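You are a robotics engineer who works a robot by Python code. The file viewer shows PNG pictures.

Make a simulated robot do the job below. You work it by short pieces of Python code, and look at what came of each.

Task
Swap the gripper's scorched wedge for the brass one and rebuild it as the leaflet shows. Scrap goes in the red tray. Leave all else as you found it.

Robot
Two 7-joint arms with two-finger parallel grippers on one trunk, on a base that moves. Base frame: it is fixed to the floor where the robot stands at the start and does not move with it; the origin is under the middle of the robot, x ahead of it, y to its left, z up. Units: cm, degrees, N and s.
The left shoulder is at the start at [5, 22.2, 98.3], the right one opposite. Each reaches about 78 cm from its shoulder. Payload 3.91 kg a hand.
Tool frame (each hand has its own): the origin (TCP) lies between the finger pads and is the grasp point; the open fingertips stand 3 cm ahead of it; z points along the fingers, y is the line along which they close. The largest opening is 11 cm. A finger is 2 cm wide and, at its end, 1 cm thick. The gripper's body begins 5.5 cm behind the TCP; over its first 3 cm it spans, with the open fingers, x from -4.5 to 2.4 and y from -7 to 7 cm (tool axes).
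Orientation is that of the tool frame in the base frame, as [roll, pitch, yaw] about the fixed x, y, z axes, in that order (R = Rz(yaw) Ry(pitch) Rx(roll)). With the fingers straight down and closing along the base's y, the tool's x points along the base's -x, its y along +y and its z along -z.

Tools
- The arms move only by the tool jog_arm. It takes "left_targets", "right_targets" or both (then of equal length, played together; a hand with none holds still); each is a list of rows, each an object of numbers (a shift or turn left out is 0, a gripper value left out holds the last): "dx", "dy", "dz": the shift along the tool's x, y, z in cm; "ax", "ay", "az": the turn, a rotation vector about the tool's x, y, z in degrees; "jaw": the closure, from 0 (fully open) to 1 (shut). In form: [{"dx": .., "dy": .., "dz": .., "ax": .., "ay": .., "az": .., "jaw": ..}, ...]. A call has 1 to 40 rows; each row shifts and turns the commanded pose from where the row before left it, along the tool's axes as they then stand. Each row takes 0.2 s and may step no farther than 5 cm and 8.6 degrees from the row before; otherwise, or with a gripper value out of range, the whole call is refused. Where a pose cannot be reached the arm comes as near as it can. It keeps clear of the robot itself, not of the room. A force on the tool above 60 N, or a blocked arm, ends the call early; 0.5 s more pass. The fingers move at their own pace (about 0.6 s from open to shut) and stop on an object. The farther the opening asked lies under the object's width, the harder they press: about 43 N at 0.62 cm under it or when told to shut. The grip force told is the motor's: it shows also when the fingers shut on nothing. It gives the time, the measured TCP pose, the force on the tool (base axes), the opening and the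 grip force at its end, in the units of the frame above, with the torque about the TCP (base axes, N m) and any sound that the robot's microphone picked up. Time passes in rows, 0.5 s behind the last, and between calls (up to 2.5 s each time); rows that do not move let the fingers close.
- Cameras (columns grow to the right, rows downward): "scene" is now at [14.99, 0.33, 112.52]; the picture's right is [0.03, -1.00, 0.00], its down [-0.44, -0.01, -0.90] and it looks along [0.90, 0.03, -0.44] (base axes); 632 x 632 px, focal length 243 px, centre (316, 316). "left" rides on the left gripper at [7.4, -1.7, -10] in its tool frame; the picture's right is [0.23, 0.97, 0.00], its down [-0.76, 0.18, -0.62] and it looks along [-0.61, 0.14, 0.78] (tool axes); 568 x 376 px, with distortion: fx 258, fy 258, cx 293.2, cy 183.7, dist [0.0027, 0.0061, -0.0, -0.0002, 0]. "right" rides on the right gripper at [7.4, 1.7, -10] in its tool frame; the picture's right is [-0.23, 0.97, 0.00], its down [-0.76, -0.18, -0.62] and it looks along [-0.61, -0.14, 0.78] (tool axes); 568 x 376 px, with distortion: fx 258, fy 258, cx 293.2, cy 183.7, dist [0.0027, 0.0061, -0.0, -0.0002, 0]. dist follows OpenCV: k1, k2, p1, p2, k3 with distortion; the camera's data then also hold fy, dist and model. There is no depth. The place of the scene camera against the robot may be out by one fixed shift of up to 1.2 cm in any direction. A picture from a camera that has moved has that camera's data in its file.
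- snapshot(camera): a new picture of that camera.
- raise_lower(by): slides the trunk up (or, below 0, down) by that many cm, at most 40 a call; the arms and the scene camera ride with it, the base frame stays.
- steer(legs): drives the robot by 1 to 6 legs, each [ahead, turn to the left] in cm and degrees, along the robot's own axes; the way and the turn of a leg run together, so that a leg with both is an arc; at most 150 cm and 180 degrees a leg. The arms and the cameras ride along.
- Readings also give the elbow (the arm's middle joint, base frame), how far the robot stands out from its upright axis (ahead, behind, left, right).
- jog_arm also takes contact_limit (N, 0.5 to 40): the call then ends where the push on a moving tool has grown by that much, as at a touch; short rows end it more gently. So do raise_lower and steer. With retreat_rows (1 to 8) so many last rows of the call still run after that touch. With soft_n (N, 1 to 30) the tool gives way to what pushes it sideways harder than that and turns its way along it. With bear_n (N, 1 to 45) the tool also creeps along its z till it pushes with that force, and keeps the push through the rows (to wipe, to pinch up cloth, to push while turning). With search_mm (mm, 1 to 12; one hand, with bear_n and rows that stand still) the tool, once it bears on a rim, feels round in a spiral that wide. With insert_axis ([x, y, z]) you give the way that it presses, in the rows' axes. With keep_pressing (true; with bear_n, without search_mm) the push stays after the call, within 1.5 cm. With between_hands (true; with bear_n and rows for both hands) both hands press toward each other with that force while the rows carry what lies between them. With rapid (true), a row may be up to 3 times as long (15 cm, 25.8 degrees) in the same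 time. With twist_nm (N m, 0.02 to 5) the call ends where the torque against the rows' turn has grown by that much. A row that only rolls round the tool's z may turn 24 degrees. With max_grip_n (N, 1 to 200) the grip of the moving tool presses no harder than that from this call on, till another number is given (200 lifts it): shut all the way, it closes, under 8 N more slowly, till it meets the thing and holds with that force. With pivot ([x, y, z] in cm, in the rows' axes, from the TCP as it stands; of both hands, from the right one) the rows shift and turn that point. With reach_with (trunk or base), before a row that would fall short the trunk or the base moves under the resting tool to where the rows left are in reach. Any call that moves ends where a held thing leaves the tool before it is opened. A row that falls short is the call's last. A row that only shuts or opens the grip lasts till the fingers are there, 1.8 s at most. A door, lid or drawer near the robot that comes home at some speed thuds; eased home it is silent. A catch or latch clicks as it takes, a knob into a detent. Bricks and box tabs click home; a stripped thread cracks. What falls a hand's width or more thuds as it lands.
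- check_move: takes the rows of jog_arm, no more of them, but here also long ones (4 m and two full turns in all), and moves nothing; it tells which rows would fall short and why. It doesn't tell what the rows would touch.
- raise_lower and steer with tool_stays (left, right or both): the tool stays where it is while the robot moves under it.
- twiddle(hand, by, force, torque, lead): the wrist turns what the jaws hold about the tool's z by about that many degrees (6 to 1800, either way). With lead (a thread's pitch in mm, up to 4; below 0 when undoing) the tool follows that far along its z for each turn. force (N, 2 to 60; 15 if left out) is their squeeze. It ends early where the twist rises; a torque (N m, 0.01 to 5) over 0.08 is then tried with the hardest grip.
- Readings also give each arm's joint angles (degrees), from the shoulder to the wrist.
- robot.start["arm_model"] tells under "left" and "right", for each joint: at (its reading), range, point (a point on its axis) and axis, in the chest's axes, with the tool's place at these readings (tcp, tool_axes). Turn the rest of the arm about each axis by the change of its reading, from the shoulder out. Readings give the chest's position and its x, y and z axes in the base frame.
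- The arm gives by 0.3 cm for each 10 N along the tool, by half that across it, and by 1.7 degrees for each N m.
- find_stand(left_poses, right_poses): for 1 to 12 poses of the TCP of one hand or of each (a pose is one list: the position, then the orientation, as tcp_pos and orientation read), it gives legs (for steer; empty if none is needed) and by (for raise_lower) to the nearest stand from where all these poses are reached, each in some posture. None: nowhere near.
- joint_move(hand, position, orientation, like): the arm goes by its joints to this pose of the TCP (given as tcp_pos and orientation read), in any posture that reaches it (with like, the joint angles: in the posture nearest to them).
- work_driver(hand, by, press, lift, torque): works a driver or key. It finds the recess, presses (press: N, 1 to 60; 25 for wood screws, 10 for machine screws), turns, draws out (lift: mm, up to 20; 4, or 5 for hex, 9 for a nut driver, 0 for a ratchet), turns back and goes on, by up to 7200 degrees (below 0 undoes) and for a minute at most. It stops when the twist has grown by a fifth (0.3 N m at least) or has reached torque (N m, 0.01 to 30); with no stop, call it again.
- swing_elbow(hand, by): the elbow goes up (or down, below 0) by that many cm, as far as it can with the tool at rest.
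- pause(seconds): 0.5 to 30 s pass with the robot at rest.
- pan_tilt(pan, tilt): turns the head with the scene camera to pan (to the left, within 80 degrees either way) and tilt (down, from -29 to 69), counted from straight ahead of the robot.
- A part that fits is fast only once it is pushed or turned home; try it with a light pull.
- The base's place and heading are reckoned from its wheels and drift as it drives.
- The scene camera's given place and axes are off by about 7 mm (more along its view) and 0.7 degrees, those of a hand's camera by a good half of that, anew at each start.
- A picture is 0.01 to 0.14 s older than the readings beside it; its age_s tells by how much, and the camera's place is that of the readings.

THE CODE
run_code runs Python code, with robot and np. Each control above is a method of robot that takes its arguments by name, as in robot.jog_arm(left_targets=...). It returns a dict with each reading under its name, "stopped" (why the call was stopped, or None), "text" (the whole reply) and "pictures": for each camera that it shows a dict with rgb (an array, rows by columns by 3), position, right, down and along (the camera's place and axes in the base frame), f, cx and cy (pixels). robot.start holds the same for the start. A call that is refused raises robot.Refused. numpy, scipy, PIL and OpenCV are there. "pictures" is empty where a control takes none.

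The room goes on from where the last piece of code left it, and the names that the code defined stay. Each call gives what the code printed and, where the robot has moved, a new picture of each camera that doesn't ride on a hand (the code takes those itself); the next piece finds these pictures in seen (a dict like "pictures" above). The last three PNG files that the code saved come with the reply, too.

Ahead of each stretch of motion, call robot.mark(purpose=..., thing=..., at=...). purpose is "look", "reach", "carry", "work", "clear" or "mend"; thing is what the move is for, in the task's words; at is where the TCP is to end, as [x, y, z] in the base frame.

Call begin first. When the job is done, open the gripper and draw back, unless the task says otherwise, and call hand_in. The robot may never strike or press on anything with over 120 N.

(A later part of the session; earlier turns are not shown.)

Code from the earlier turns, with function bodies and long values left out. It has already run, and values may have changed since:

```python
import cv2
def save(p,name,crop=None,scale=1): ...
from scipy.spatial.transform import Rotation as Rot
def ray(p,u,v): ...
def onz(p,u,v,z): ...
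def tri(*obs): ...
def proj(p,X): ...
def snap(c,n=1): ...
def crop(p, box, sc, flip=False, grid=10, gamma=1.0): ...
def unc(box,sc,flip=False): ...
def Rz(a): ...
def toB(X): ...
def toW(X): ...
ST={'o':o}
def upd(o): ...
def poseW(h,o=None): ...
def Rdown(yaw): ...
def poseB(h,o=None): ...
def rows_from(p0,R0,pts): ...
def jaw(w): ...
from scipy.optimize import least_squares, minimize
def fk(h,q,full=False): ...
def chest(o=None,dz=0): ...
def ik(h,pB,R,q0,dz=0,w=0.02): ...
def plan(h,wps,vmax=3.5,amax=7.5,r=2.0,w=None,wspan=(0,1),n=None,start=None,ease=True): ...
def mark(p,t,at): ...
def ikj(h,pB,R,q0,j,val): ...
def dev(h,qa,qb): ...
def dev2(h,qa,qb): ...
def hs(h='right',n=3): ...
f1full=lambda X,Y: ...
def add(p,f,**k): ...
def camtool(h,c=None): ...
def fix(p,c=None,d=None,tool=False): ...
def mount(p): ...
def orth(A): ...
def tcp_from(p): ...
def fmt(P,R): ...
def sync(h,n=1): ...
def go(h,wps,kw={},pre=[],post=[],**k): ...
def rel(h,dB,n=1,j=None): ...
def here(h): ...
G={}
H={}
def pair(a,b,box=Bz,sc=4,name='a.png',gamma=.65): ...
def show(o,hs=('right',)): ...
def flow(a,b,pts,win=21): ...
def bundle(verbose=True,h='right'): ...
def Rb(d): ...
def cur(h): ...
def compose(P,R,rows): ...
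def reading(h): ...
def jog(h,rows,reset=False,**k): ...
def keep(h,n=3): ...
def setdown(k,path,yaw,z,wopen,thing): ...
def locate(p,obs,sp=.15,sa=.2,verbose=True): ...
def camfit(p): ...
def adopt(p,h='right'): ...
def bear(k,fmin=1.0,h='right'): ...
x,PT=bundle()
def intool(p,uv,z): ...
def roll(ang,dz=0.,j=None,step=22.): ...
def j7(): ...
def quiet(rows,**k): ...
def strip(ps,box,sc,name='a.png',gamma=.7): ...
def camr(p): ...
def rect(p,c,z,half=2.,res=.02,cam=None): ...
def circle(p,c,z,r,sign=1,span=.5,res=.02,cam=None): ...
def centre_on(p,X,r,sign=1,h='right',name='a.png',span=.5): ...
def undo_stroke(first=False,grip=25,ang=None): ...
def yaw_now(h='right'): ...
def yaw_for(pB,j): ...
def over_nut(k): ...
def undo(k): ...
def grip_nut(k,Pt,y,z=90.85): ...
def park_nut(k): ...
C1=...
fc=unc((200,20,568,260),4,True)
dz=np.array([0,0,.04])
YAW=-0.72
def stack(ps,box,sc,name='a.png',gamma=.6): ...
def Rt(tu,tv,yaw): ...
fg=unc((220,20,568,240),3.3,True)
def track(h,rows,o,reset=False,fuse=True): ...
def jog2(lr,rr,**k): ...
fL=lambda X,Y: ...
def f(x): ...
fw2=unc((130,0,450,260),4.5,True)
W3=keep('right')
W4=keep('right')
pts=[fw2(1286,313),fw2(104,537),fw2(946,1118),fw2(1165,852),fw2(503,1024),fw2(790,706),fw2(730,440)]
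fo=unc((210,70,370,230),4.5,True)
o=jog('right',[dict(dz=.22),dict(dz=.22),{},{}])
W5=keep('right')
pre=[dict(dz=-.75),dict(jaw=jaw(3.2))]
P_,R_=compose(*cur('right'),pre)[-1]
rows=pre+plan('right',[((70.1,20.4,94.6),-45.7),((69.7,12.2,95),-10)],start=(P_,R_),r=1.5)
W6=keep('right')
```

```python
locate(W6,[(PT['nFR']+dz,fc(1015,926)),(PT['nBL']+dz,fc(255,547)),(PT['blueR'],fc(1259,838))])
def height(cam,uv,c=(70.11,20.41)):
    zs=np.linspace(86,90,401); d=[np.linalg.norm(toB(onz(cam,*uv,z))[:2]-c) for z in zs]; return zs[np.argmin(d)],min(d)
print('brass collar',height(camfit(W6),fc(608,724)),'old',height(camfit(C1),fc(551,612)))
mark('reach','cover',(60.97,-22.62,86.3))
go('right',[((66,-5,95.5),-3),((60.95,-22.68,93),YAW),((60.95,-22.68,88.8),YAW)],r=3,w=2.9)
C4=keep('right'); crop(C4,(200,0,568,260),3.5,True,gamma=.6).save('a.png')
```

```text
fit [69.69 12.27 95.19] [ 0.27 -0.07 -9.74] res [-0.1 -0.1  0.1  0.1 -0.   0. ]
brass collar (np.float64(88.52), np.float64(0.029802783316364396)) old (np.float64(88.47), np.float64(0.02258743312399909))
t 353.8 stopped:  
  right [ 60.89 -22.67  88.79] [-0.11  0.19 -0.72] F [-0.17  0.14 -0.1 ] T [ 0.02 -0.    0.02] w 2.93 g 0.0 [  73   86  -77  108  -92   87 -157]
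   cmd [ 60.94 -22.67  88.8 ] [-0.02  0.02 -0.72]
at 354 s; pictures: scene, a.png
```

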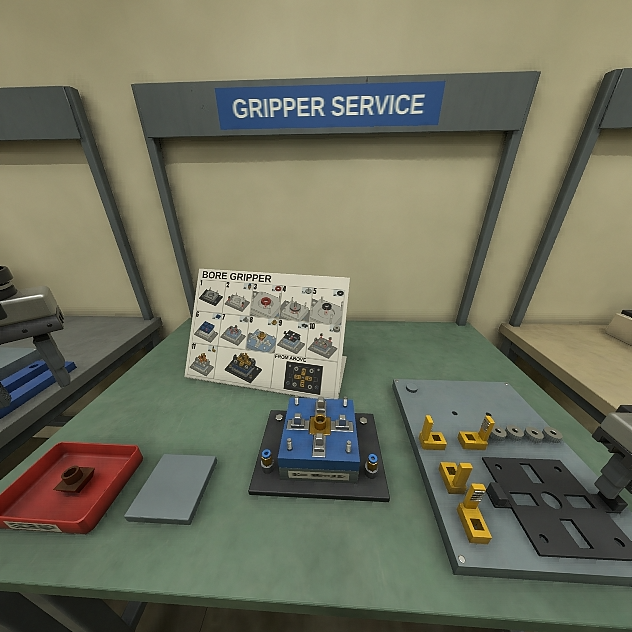

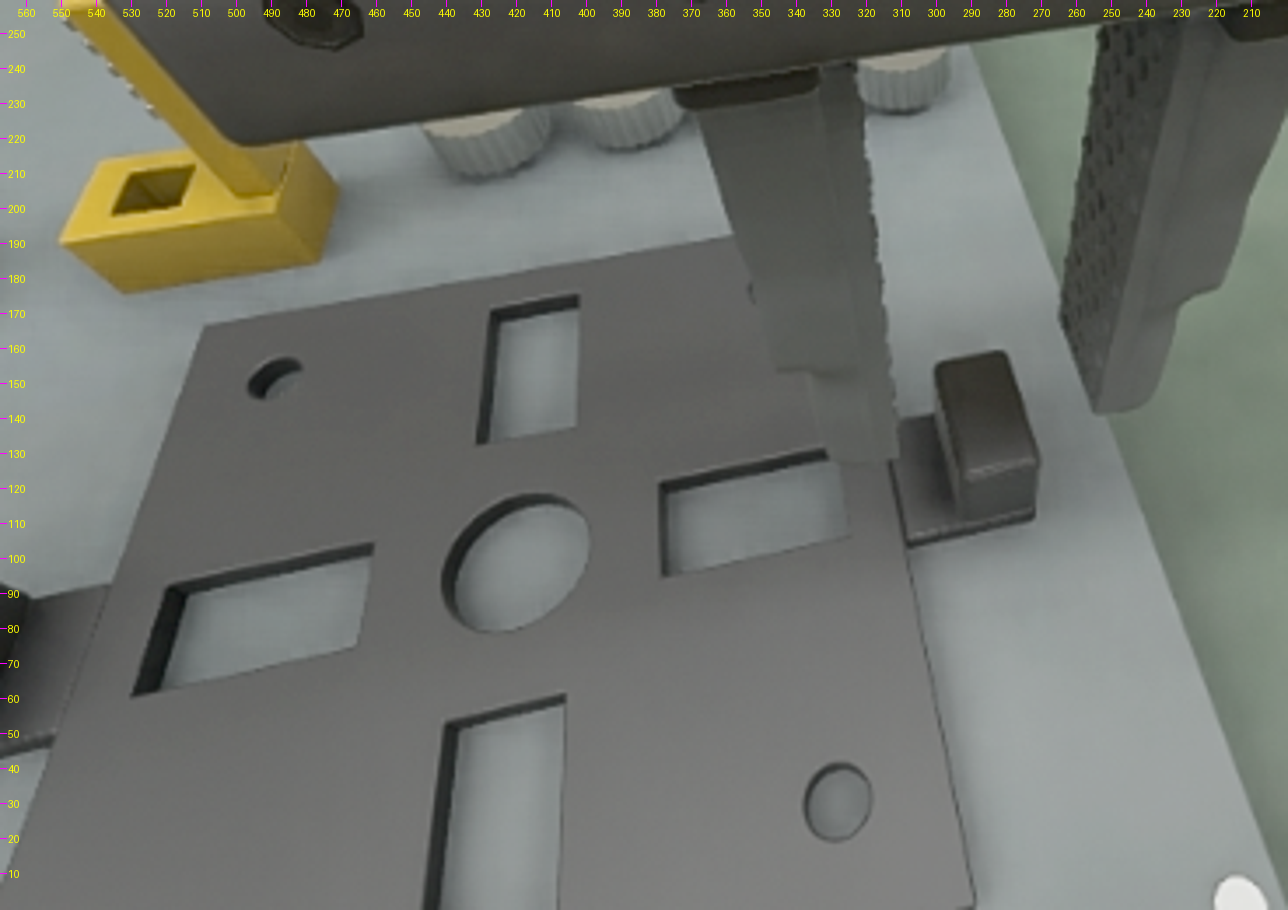

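```python
def cov_pts(d):
    ri,ro,hw=d; P={'BL':(4.78,4.78),'BR':(4.78,-4.78),'FR':(-4.78,-4.78),'FL':(-4.78,4.78),'O':(0,0),
      'Rif':(hw,-ri),'Rin':(-hw,-ri),'Rof':(hw,-ro),'Fir':(-ri,-hw),'Fil':(-ri,hw),'Lif':(hw,ri),'Lof':(hw,ro),'Lon':(-hw,ro),'Bor':(ro,-hw),'Bol':(ro,hw),'Bil':(ri,hw)}
    return {k:np.array([*v,0.]) for k,v in P.items()}
A0=np.diag([-1.,1,-1])  # cover axes (u,v,up) in tool axes at yaw 0
def cov_fit(p,obs,d=None):
    ct=fix(p,tool=True)
    def f(x):
        P=cov_pts(x[6:9] if d is None else d); R=A0@Rot.from_rotvec(np.radians(x[3:6])).as_matrix()
        return np.r_[np.concatenate([proj(ct,x[:3]+R@P[k])[0]-uv for k,uv in obs.items()]),(x[6:9]-[2.45,5.55,.87])*.01]
    s=least_squares(f,np.r_[0,8.1,3.4,0,0,0,2.45,5.55,.87]); print('centre in tool',s.x[:3],'rot about u,v,z',s.x[3:6],'dims',s.x[6:],'rms',np.sqrt(np.mean(s.fun**2)).round(2)); return s.x
fa=unc((200,0,568,260),3.3,True); fb_=unc((200,0,568,260),3.5,True)
o3={k:fa(*v) for k,v in dict(BL=(175,288),BR=(703,198),FR=(764,733),Rif=(578,394),Rin=(577,492),Rof=(770,351),Fir=(467,616),Fil=(331,646),Lif=(269,456),Lof=(38,501),Bor=(501,204),Bol=(406,220),Bil=(384,356)).items()}
o4={k:fb_(*v) for k,v in dict(BL=(275,379),FR=(838,802),Rif=(659,482),Rin=(661,577),Rof=(827,449),Fir=(566,694),Fil=(444,722),Lif=(374,543),Lof=(167,586),Lon=(131,696),Bor=(579,294),Bol=(490,310),Bil=(475,444)).items()}
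x3=cov_fit(H['C3'],o3); x4=cov_fit(C4,o4)
CD=(x3[6:]+x4[6:])/2
x3=cov_fit(H['C3'],o3,CD); x4=cov_fit(C4,o4,CD)
og={k:fg(*v) for k,v in dict(Rif=(573,322),Rin=(576,421),Rof=(768,288),Fir=(463,545),Fil=(325,575),Lif=(263,383),Bor=(499,136),Bil=(383,283)).items()}
xg=cov_fit(G['C'],og,CD)
```

```text
centre in tool [0.03 8.13 3.37] rot about u,v,z [-0.72 -0.09  0.16] dims [2.38 5.58 0.88] rms 0.29
centre in tool [-0.06  8.08  5.91] rot about u,v,z [ 0.37 -0.25  0.33] dims [2.38 5.52 0.87] rms 0.4
centre in tool [0.04 8.11 3.34] rot about u,v,z [-0.68 -0.01  0.17] dims [2.45 5.55 0.87] rms 0.33
centre in tool [-0.09  8.1   5.97] rot about u,v,z [ 0.38 -0.42  0.31] dims [2.45 5.55 0.87] rms 0.43
centre in tool [-0.02  8.14  3.27] rot about u,v,z [0.4  0.35 0.08] dims [2.45 5.55 0.87] rms 0.4
at 354 s; pictures: none, as the robot has not moved
```

```python
h=here('right')
go('right',[((h[0]+.06,h[1]-.04,86.2),YAW+.1)],vmax=1.2,post=[dict(jaw=1.0),{},{}],kw=dict(max_grip_n=200))
G['C2']=keep('right')
if abs(ST['o']['right_grip_width']-1.4)<.1:
    mark('carry','cover',(70.0,12.28,90.75)); h=here('right'); RC=Rt(.55,0,YAW)
    go('right',[((h[0],h[1],87.2),RC),((h[0],h[1],96.3),RC),((68.5,5,96.5),RC),((70.0,12.28,96),RC),((70.0,12.28,93.6),RC)],r=1.8,vmax=2.2,post=[{},{}])
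    C5=keep('right'); crop(C5,(200,0,568,260),4,True,gamma=.6).save('a.png')
    save(snap('scene',3),'b.png',(240,370,420,510),7)
```

```text
t 356.1 stopped:  {'right_mean force': array([ 0.21, -0.22,  0.53])}
  right [ 60.97 -22.74  86.2 ] [-0.05  0.02 -0.72] F [ 0.56 -1.28  0.6 ] T [ 0.02 -0.   -0.03] w 1.37 g 43.0 [  70   85  -78  107  -94   83 -157]
   cmd [ 61.01 -22.71  86.2 ] [-0.01  0.   -0.63]
t 362.1 stopped:  {'right_mean force': array([ 0.  ,  0.17, -7.56])}
  right [70.16 12.22 93.74] [ 0.35  0.31 -0.51] F [-0.7   0.35 -8.7 ] T [-0.63  0.03 -0.01] w 1.37 g 43.1 [  87   26  -80   93  -92   98 -113]
   cmd [70.   12.28 93.6 ] [ 0.55  0.   -0.72]
at 362 s; pictures: scene, a.png, b.png
```

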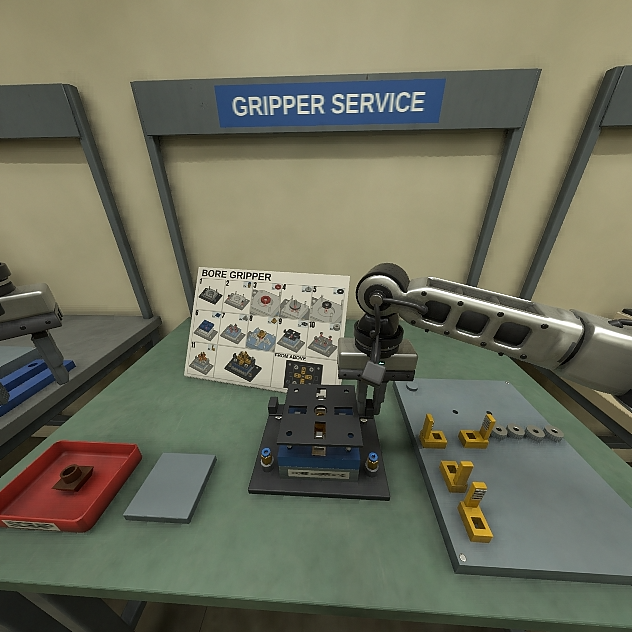

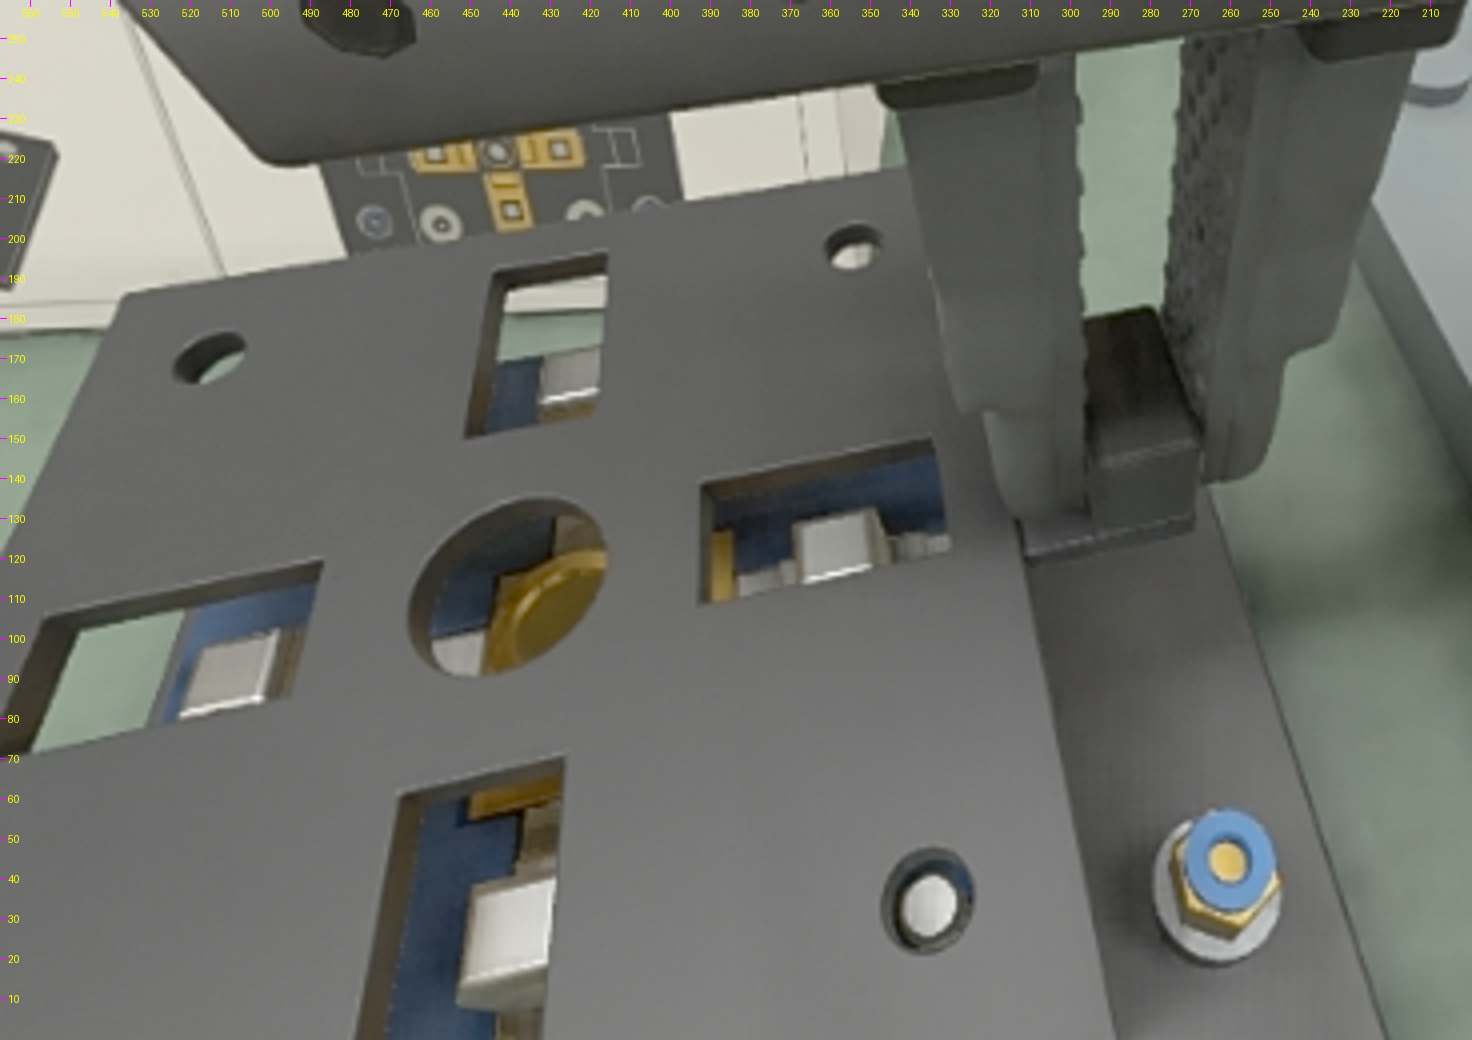

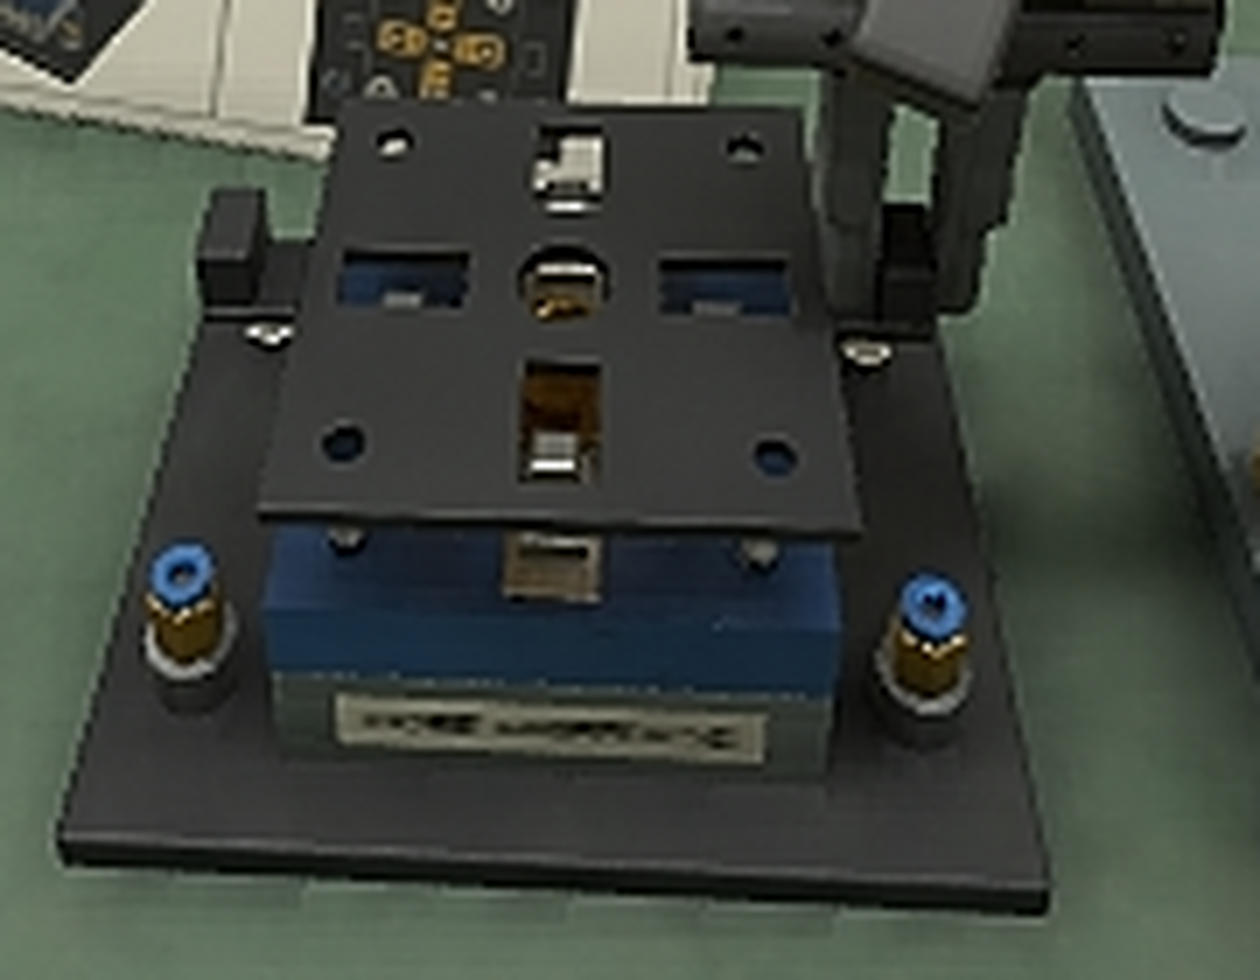

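```python
cam=camfit(C1)
ref=[]
for a,b,z in [((830,528),(834,546),89.05),((212,654),(228,675),89.05),((563,353),(570,374),89.05),((926,893),(928,906),89.05),((1231,850),(1231,860),84.86)]:
    ref.append((toB(onz(cam,*fc(*a),z)),fc(*b)))
lp=[fc(361,209),fc(429,212),fc(501,198)]; lq=flow(C1,C5,np.array(lp)-.5,11)+.5
for a,b in zip(lp,lq):
    o_,d_=ray(cam,*a); t=(86.5-toB(o_)[0])/toB(d_)[0]; ref.append((toB(o_+t*d_),b)); print(ref[-1][0],np.array(b)-a)
P_,R_=locate(C5,ref)
o5={k:fc(*v) for k,v in dict(BL=(209,358),BR=(853,246),FR=(928,901),Rif=(700,483),Rin=(698,605),Rof=(934,436),Fir=(566,753),Fil=(398,793),Lif=(325,560),Lof=(43,616),Bor=(608,252),Bol=(492,271),Bil=(465,438)).items()}
x5=cov_fit(C5,o5,CD)
def cov_world(P_,R_,x):
    R=A0@Rot.from_rotvec(np.radians(x[3:6])).as_matrix(); C=cov_pts(CD)
    return {k:toB(P_+R_.apply(x[:3]+R@C[k])) for k in ('FR','FL','BR','BL','O')}
cw=cov_world(P_,R_,x5)
for k in ('FR','FL','BR','BL'): print(k,cw[k],cw[k][:2]-PT['n'+k][:2])
print(cw['O'])
```

```text
[86.5  29.16 82.15] [-3.35 -3.34]
[86.5  27.67 81.67] [-3.01 -3.09]
[86.5  25.74 81.77] [-2.66 -2.95]
fit [69.99 12.08 93.74] [ 0.67  0.22 -0.54] res [ 0.2  0.1 -0.6  0.5 -0.2  0.5  0.1 -0.6 -0.1 -0.2  0.3 -0.1  0.3 -0.1  0.3 -0.2]
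centre in tool [0.15 8.12 3.35] rot about u,v,z [-0.57  0.13  0.16] dims [2.45 5.55 0.87] rms 0.32
FR [65.1  15.49 90.5 ] [-0.16 -0.19]
FL [65.16 25.05 90.52] [-0.22 -0.19]
BR [74.66 15.43 90.45] [-0.16 -0.13]
BL [74.72 24.99 90.46] [-0.22 -0.13]
[69.91 20.24 90.48]
at 362 s; pictures: none, as the robot has not moved
```

```python
h=here('right'); RC=Rt(.55,0,YAW-.33)
go('right',[((h[0]+.14,h[1]+.16,h[2]-.65),RC)],n=3,ease=False,post=[{},{}])
C6=keep('right'); crop(C6,(200,0,568,260),4,True,gamma=.6).save('a.png')
```

```text
t 363.2 stopped:  {'right_mean force': array([ 0.12,  0.15, -7.37])}
  right [70.27 12.42 93.15] [ 0.73  0.4  -1.07] F [-0.11  0.5  -7.6 ] T [-0.62  0.01  0.  ] w 1.37 g 42.6 [  86   26  -80   92  -93   97 -113]
   cmd [70.14 12.44 92.95] [ 0.55  0.   -1.05]
at 363 s; pictures: scene, a.png
```

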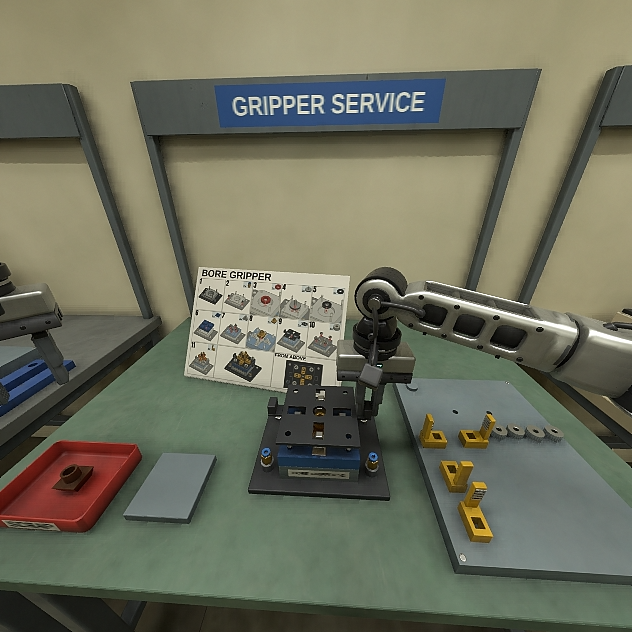

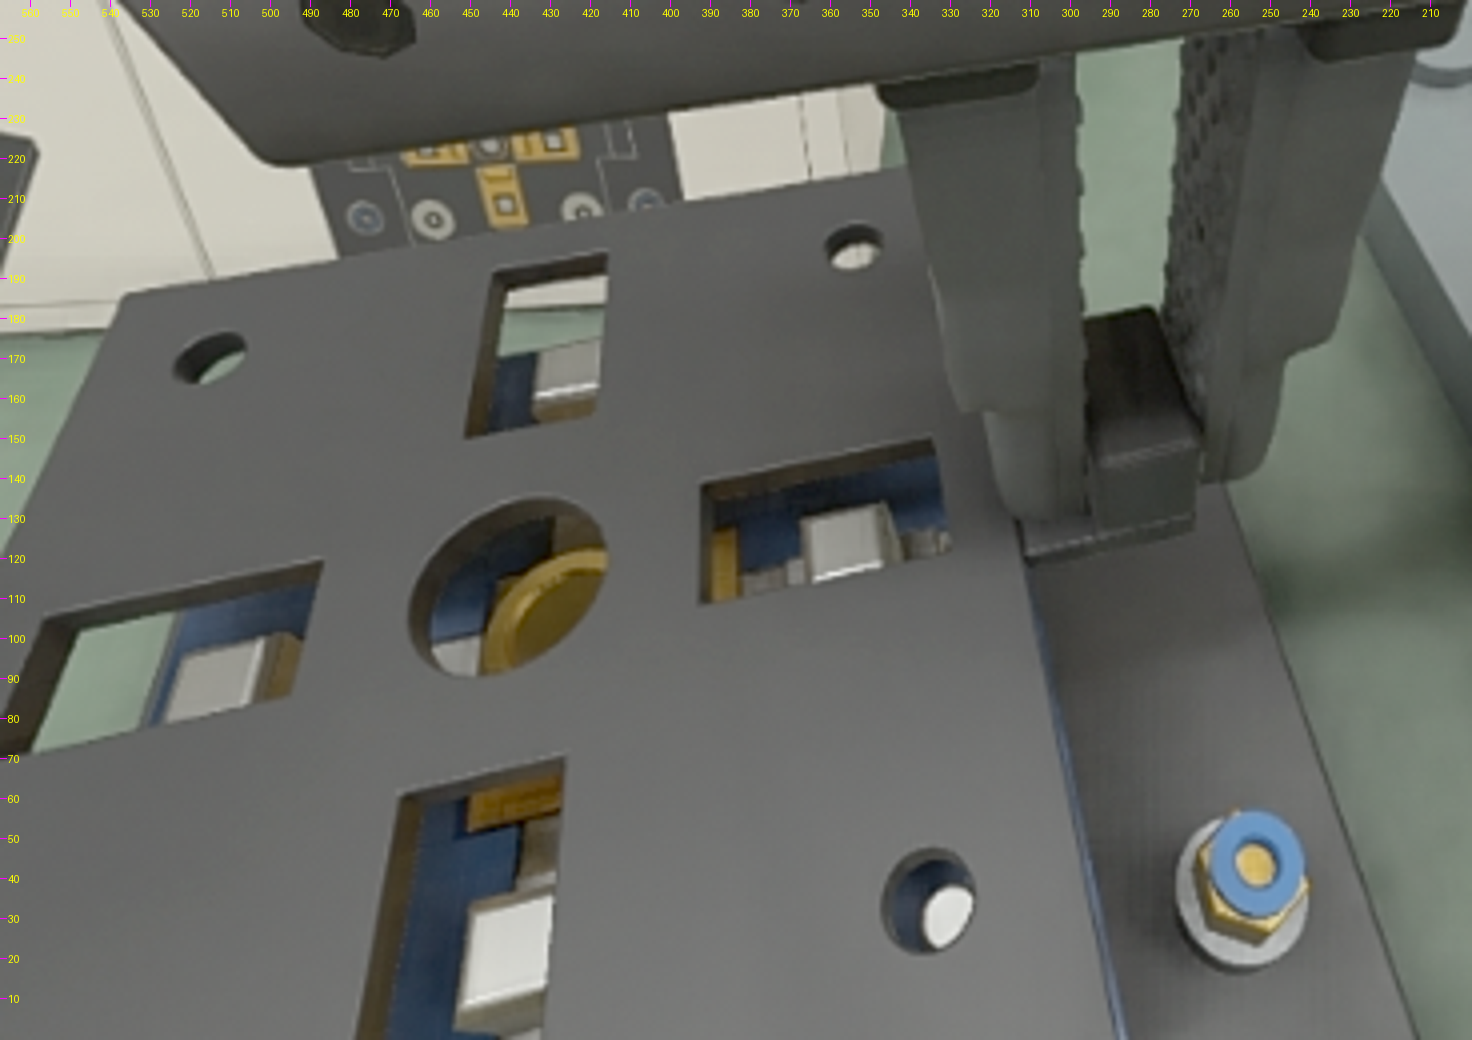

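```python
ref6=[(ref[0][0],fc(843,542)),(ref[2][0],fc(567,367)),(ref[3][0],fc(951,917)),(ref[4][0],fc(1257,863))]
lq=flow(C1,C6,np.array(lp)-.5,11)+.5
ref6+=[(r_[0],b) for r_,b in zip(ref[5:],lq)]
P_,R_=locate(C6,ref6); cw=cov_world(P_,R_,x5)
E_=np.array([cw[k][:2]-PT['n'+k][:2] for k in ('FR','FL','BR','BL')]); print(E_,[cw[k][2].round(2) for k in cw])
```

```text
fit [70.21 12.31 93.2 ] [ 0.87  0.38 -1.09] res [-0.2  0.1 -0.5  0.4  0.4 -0.3 -0.   0.2  0.1 -0.   0.2 -0.   0.1 -0.1]
[[0.08 0.1 ]
 [0.12 0.1 ]
 [0.08 0.06]
 [0.12 0.06]] [np.float64(89.99), np.float64(90.04), np.float64(89.91), np.float64(89.96), np.float64(89.97)]
at 363 s; pictures: none, as the robot has not moved
```

```python
h=here('right'); RC=Rt(.4,-.25,YAW-.2)
o=go('right',[((h[0]-.05,h[1]-.05,h[2]-.35),RC),((h[0]-.05,h[1]-.05,h[2]-2.75),RC)],n=14,ease=False,r=.1,post=[{},{}],kw=dict(contact_limit=7))
C7=keep('right'); crop(C7,(200,0,568,260),4,True,gamma=.6).save('a.png')
save(snap('scene',3),'b.png',(240,370,420,510),7)
```

```text
t 365.3 stopped: stopped in row 8 (right hand): the force on the tool changed by as much as was asked; the commanded pose now l 
  right [70.12 12.28 92.04] [ 0.68  0.05 -0.91] F [-0.75  0.22 -8.2 ] T [-0.64 -0.    0.02] w 1.37 g 42.8 [  85   26  -81   93  -94   96 -113]
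   cmd [70.09 12.39 92.  ] [ 0.4  -0.25 -0.92]
at 365 s; pictures: scene, a.png, b.png
```

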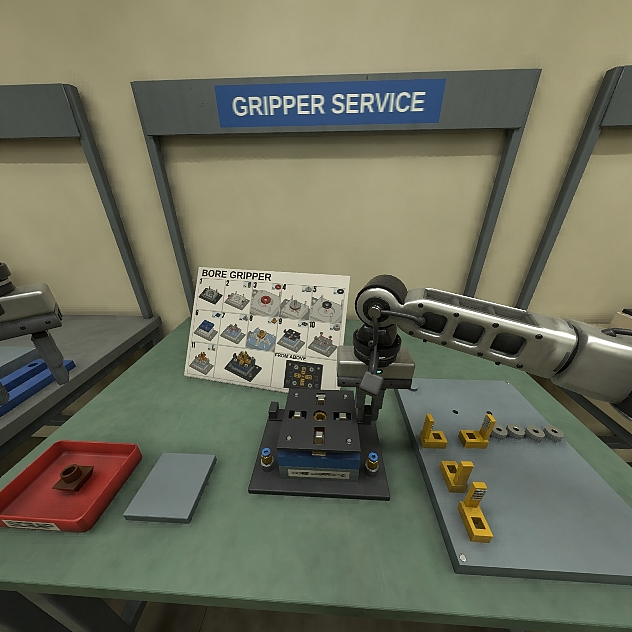

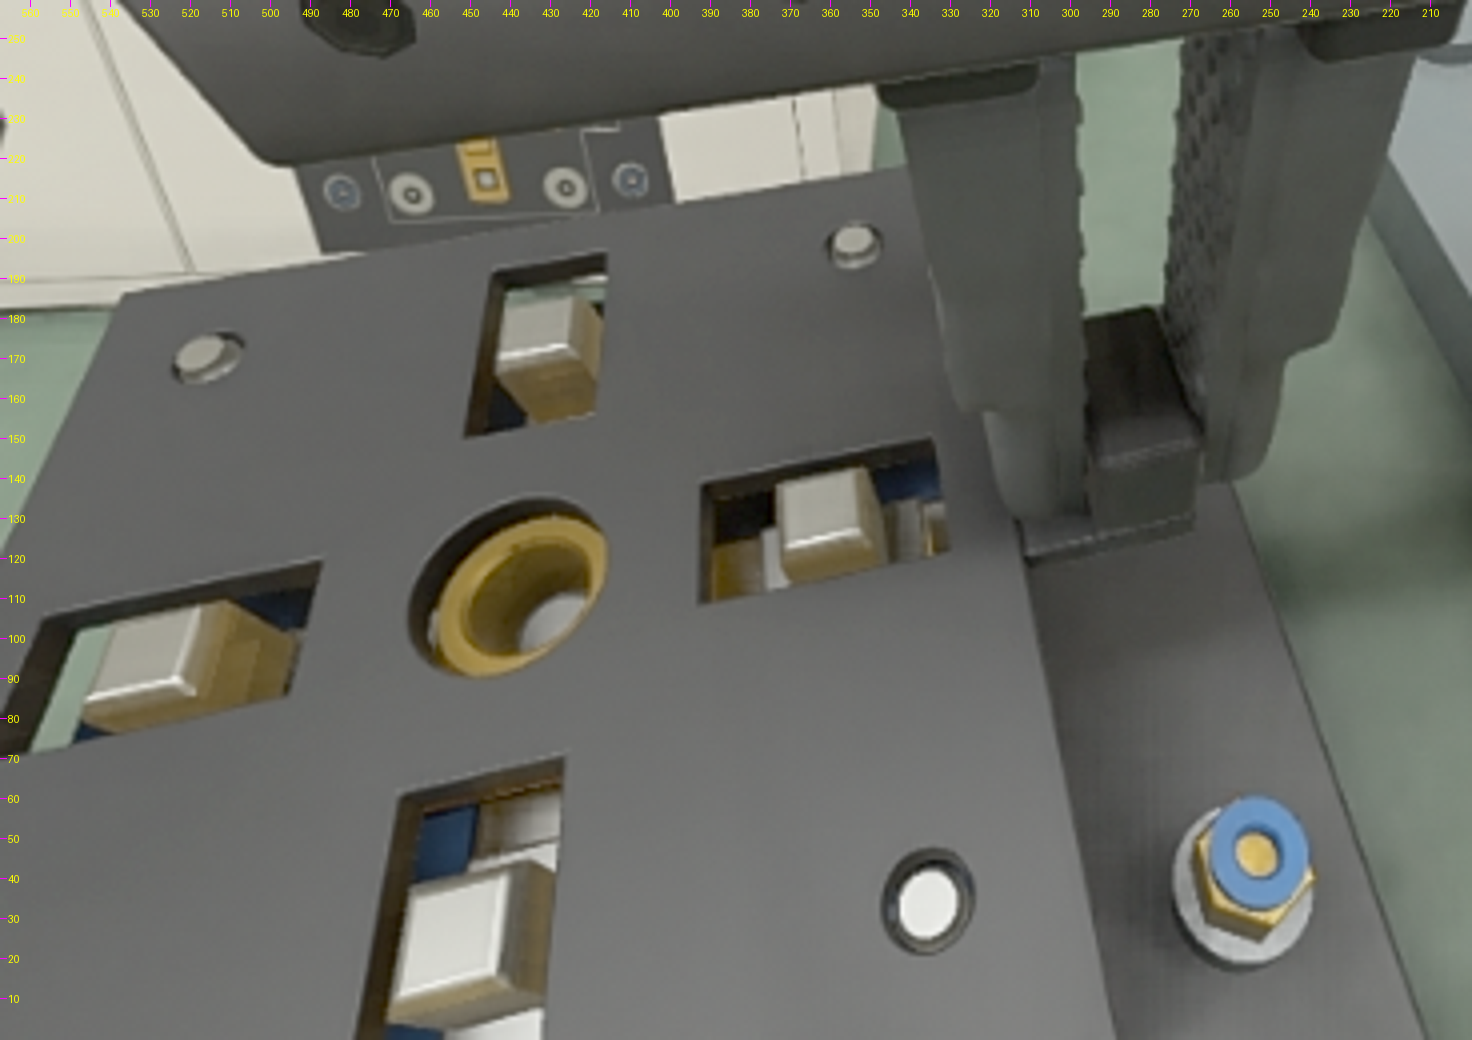

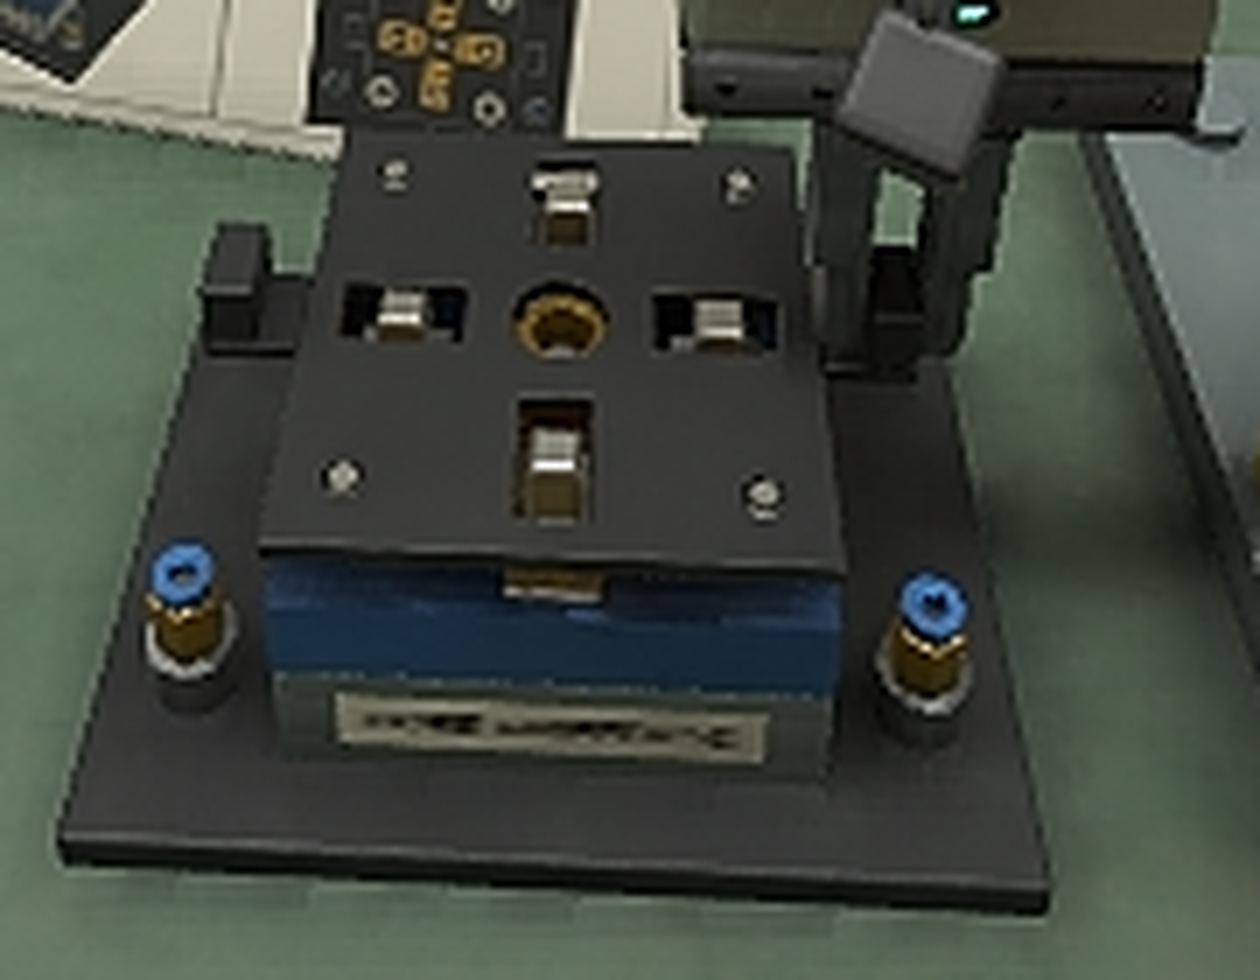

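```python
h=here('right')
o=go('right',[((h[0],h[1],90.45),Rt(.15,-.25,YAW-.2))],n=12,ease=False,post=[{},{}],kw=dict(contact_limit=9))
C8=keep('right'); crop(C8,(200,0,568,260),4,True,gamma=.6).save('a.png')
```

```text
t 367.8 stopped: stopped in row 10 (right hand): the force on the tool changed by as much as was asked; the commanded pose now  
  right [70.24 12.27 91.27] [ 0.76  0.1  -0.77] F [-1.28 -0.56 -6.3 ] T [-0.52 -0.06  0.  ] w 1.37 g 43.5 [  84   26  -82   93  -95   96 -113]
   cmd [70.09 12.39 91.3 ] [ 0.29 -0.25 -0.92]
at 368 s; pictures: scene, a.png
```

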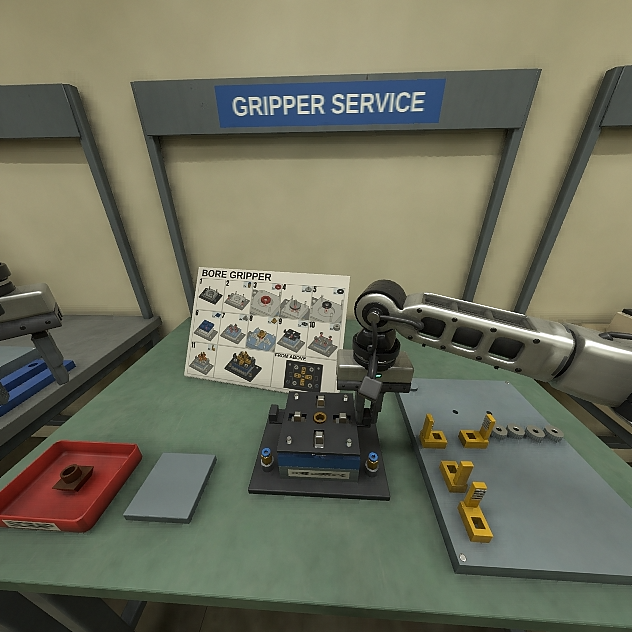

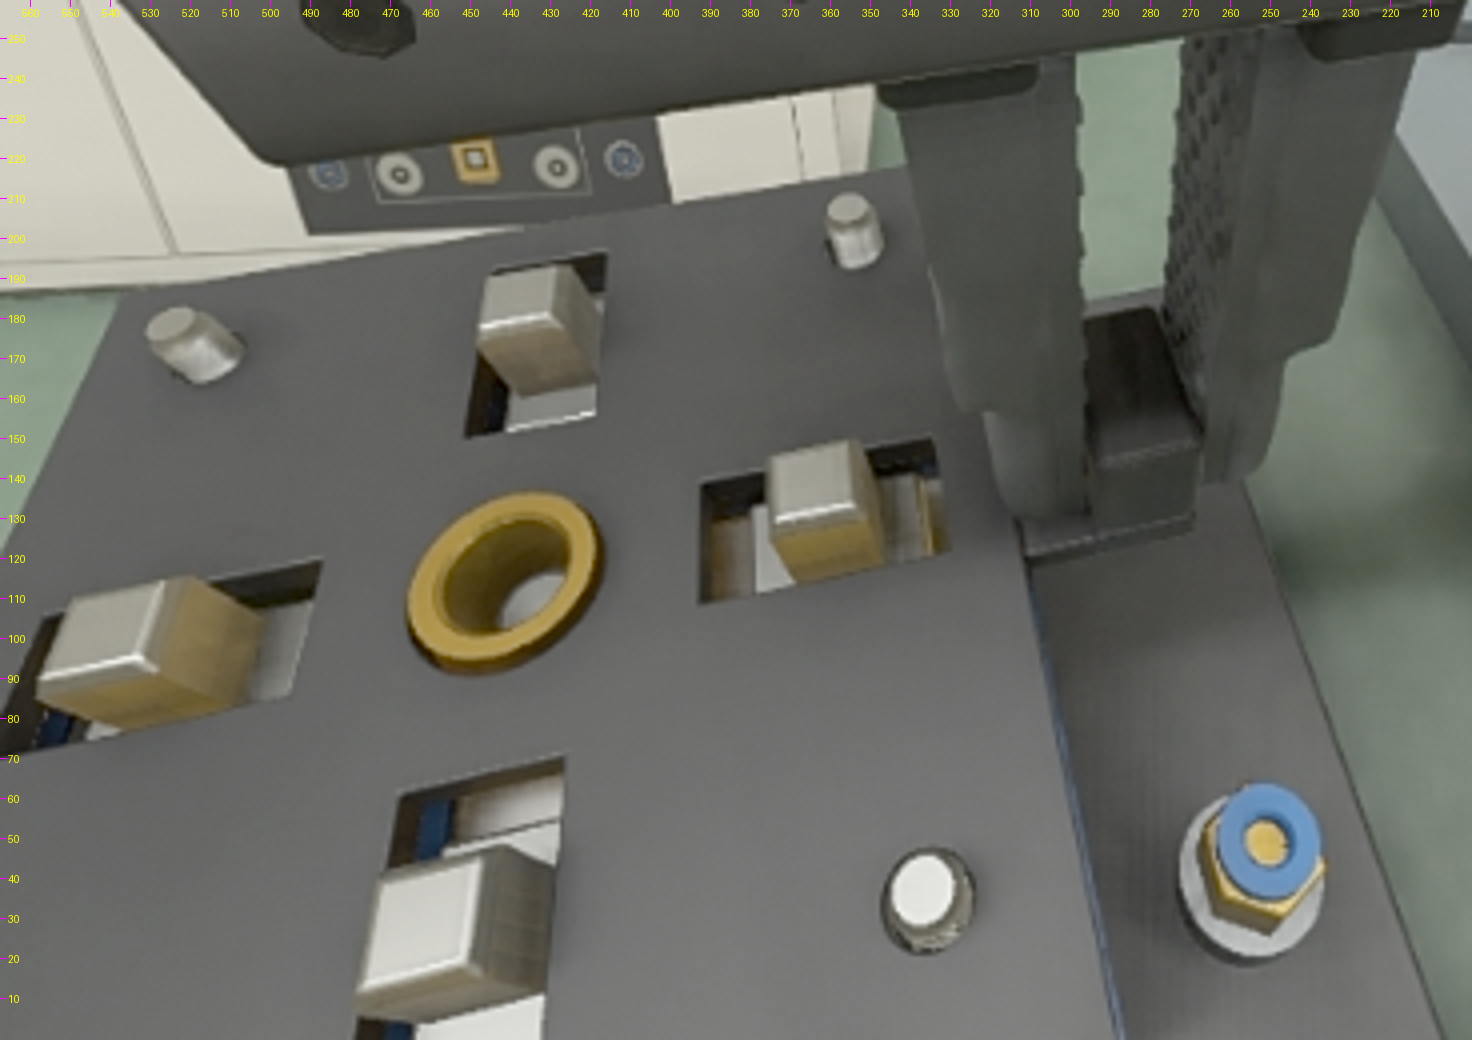

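```python
SD={k:PT['n'+k]+dz for k in ('FR','FL','BR','BL')}
P_,R_=locate(C8,[(SD['FR'],fc(922,890)),(SD['BL'],fc(170,327)),(SD['BR'],fc(847,209)),(ref[4][0],fc(1269,840))])
cw=cov_world(P_,R_,x5)
print('now',np.array([cw[k][:2]-PT['n'+k][:2] for k in ('FR','FL','BR','BL')]).round(2).tolist(),[cw[k][2].round(2) for k in cw])
# as it lay originally
Pg,Rg=locate(G['C'],[(SD['FR'],fg(745,638)),(SD['BL'],fg(107,161)),(SD['BR'],fg(689,73)),(ref[4][0],fg(1041,607))])
cg=cov_world(Pg,Rg,xg); print('orig',np.array([cg[k][:2]-PT['n'+k][:2] for k in ('FR','FL','BR','BL')]).round(2).tolist(),[cg[k][2].round(2) for k in cg])
# rectified views on the shoulder level, unit axes
def rect_img(p,z,half=6.6,res=.02,cam=None,k=1):
    im,a=rect(p,(70.1,20.4),z,half,res,cam or camfit(p)); return (255*(im/255)**.65).astype(np.uint8)
def draw(im,P,col,half=6.6,res=.02):
    q=np.array([[(20.4-v+half)/res,(70.1-u+half)/res] for u,v in np.array(P)[:,:2]])
    cv2.polylines(im,[np.round(q*16).astype(np.int32)],True,col,1,cv2.LINE_AA,4)
def slots(P_,R_,x):
    R=A0@Rot.from_rotvec(np.radians(x[3:6])).as_matrix(); ri,ro,hw=CD; out=[]
    for a in range(4):
        out.append([toB(P_+R_.apply(x[:3]+R@(Rz(a*np.pi/2)@np.array([r,s*hw,0])))) for r,s in [(ri,1),(ro,1),(ro,-1),(ri,-1)]])
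    return out
ims=[]
for p in (W3,W6):
    im=np.ascontiguousarray(rect_img(p,87.55))
    for s in slots(P_,R_,x5): draw(im,s,(255,0,0))
    for s in slots(Pg,Rg,xg): draw(im,s,(0,255,0))
    ims.append(im)
save(np.hstack(ims),'a.png',None,1.2)
```

```text
fit [70.19 12.28 91.42] [ 0.89  0.04 -0.9 ] res [-0.  -0.1 -0.   0.3  0.1 -0.2 -0.   0.1]
now [[0.07, 0.05], [0.08, 0.05], [0.07, 0.05], [0.08, 0.05]] [np.float64(88.18), np.float64(88.24), np.float64(88.15), np.float64(88.21), np.float64(88.2)]
fit [69.99 12.27 90.77] [ 0.04  0.03 -0.7 ] res [-0.  -0.1 -0.1  0.   0.1  0.1  0.1  0. ]
orig [[0.02, 0.0], [-0.0, 0.0], [0.02, 0.02], [0.0, 0.02]] [np.float64(87.5), np.float64(87.58), np.float64(87.44), np.float64(87.51), np.float64(87.51)]
at 368 s; pictures: a.png
```

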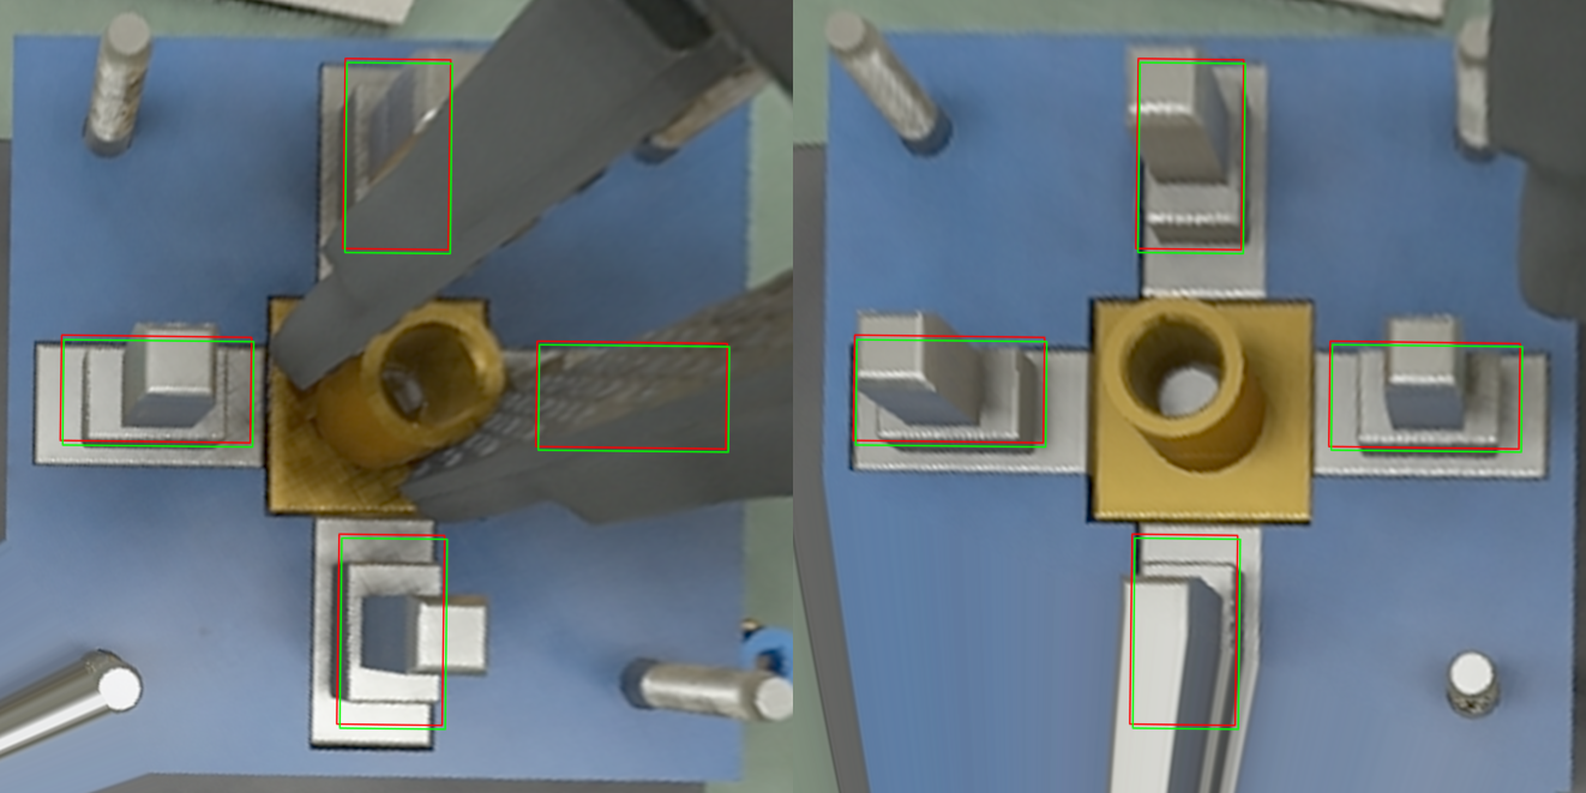

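```python
h=here('right'); RC=Rt(.05,-.25,YAW-.2)
rows=plan('right',[((h[0]-.1,h[1]-.06,h[2]+.05),RC)],start=cur('right'),n=1,ease=False)+[{}]
o=jog('right',rows+[dict(dz=.14)]*7+[{},{}],contact_limit=10)
C9=keep('right'); crop(C9,(200,0,568,260),4,True,gamma=.6).save('a.png')
```

```text
t 370.1 stopped:  {'right_mean force': array([-0.45, -0.1 , -1.32])}
  right [70.26 12.26 90.6 ] [ 0.53  0.11 -0.82] F [-2.31 -0.47 -1.7 ] T [-0.19 -0.33  0.02] w 1.37 g 43.1 [  84   26  -82   93  -95   95 -113]
   cmd [70.03 12.32 90.4 ] [ 0.09 -0.22 -0.91]
at 370 s; pictures: scene, a.png
```

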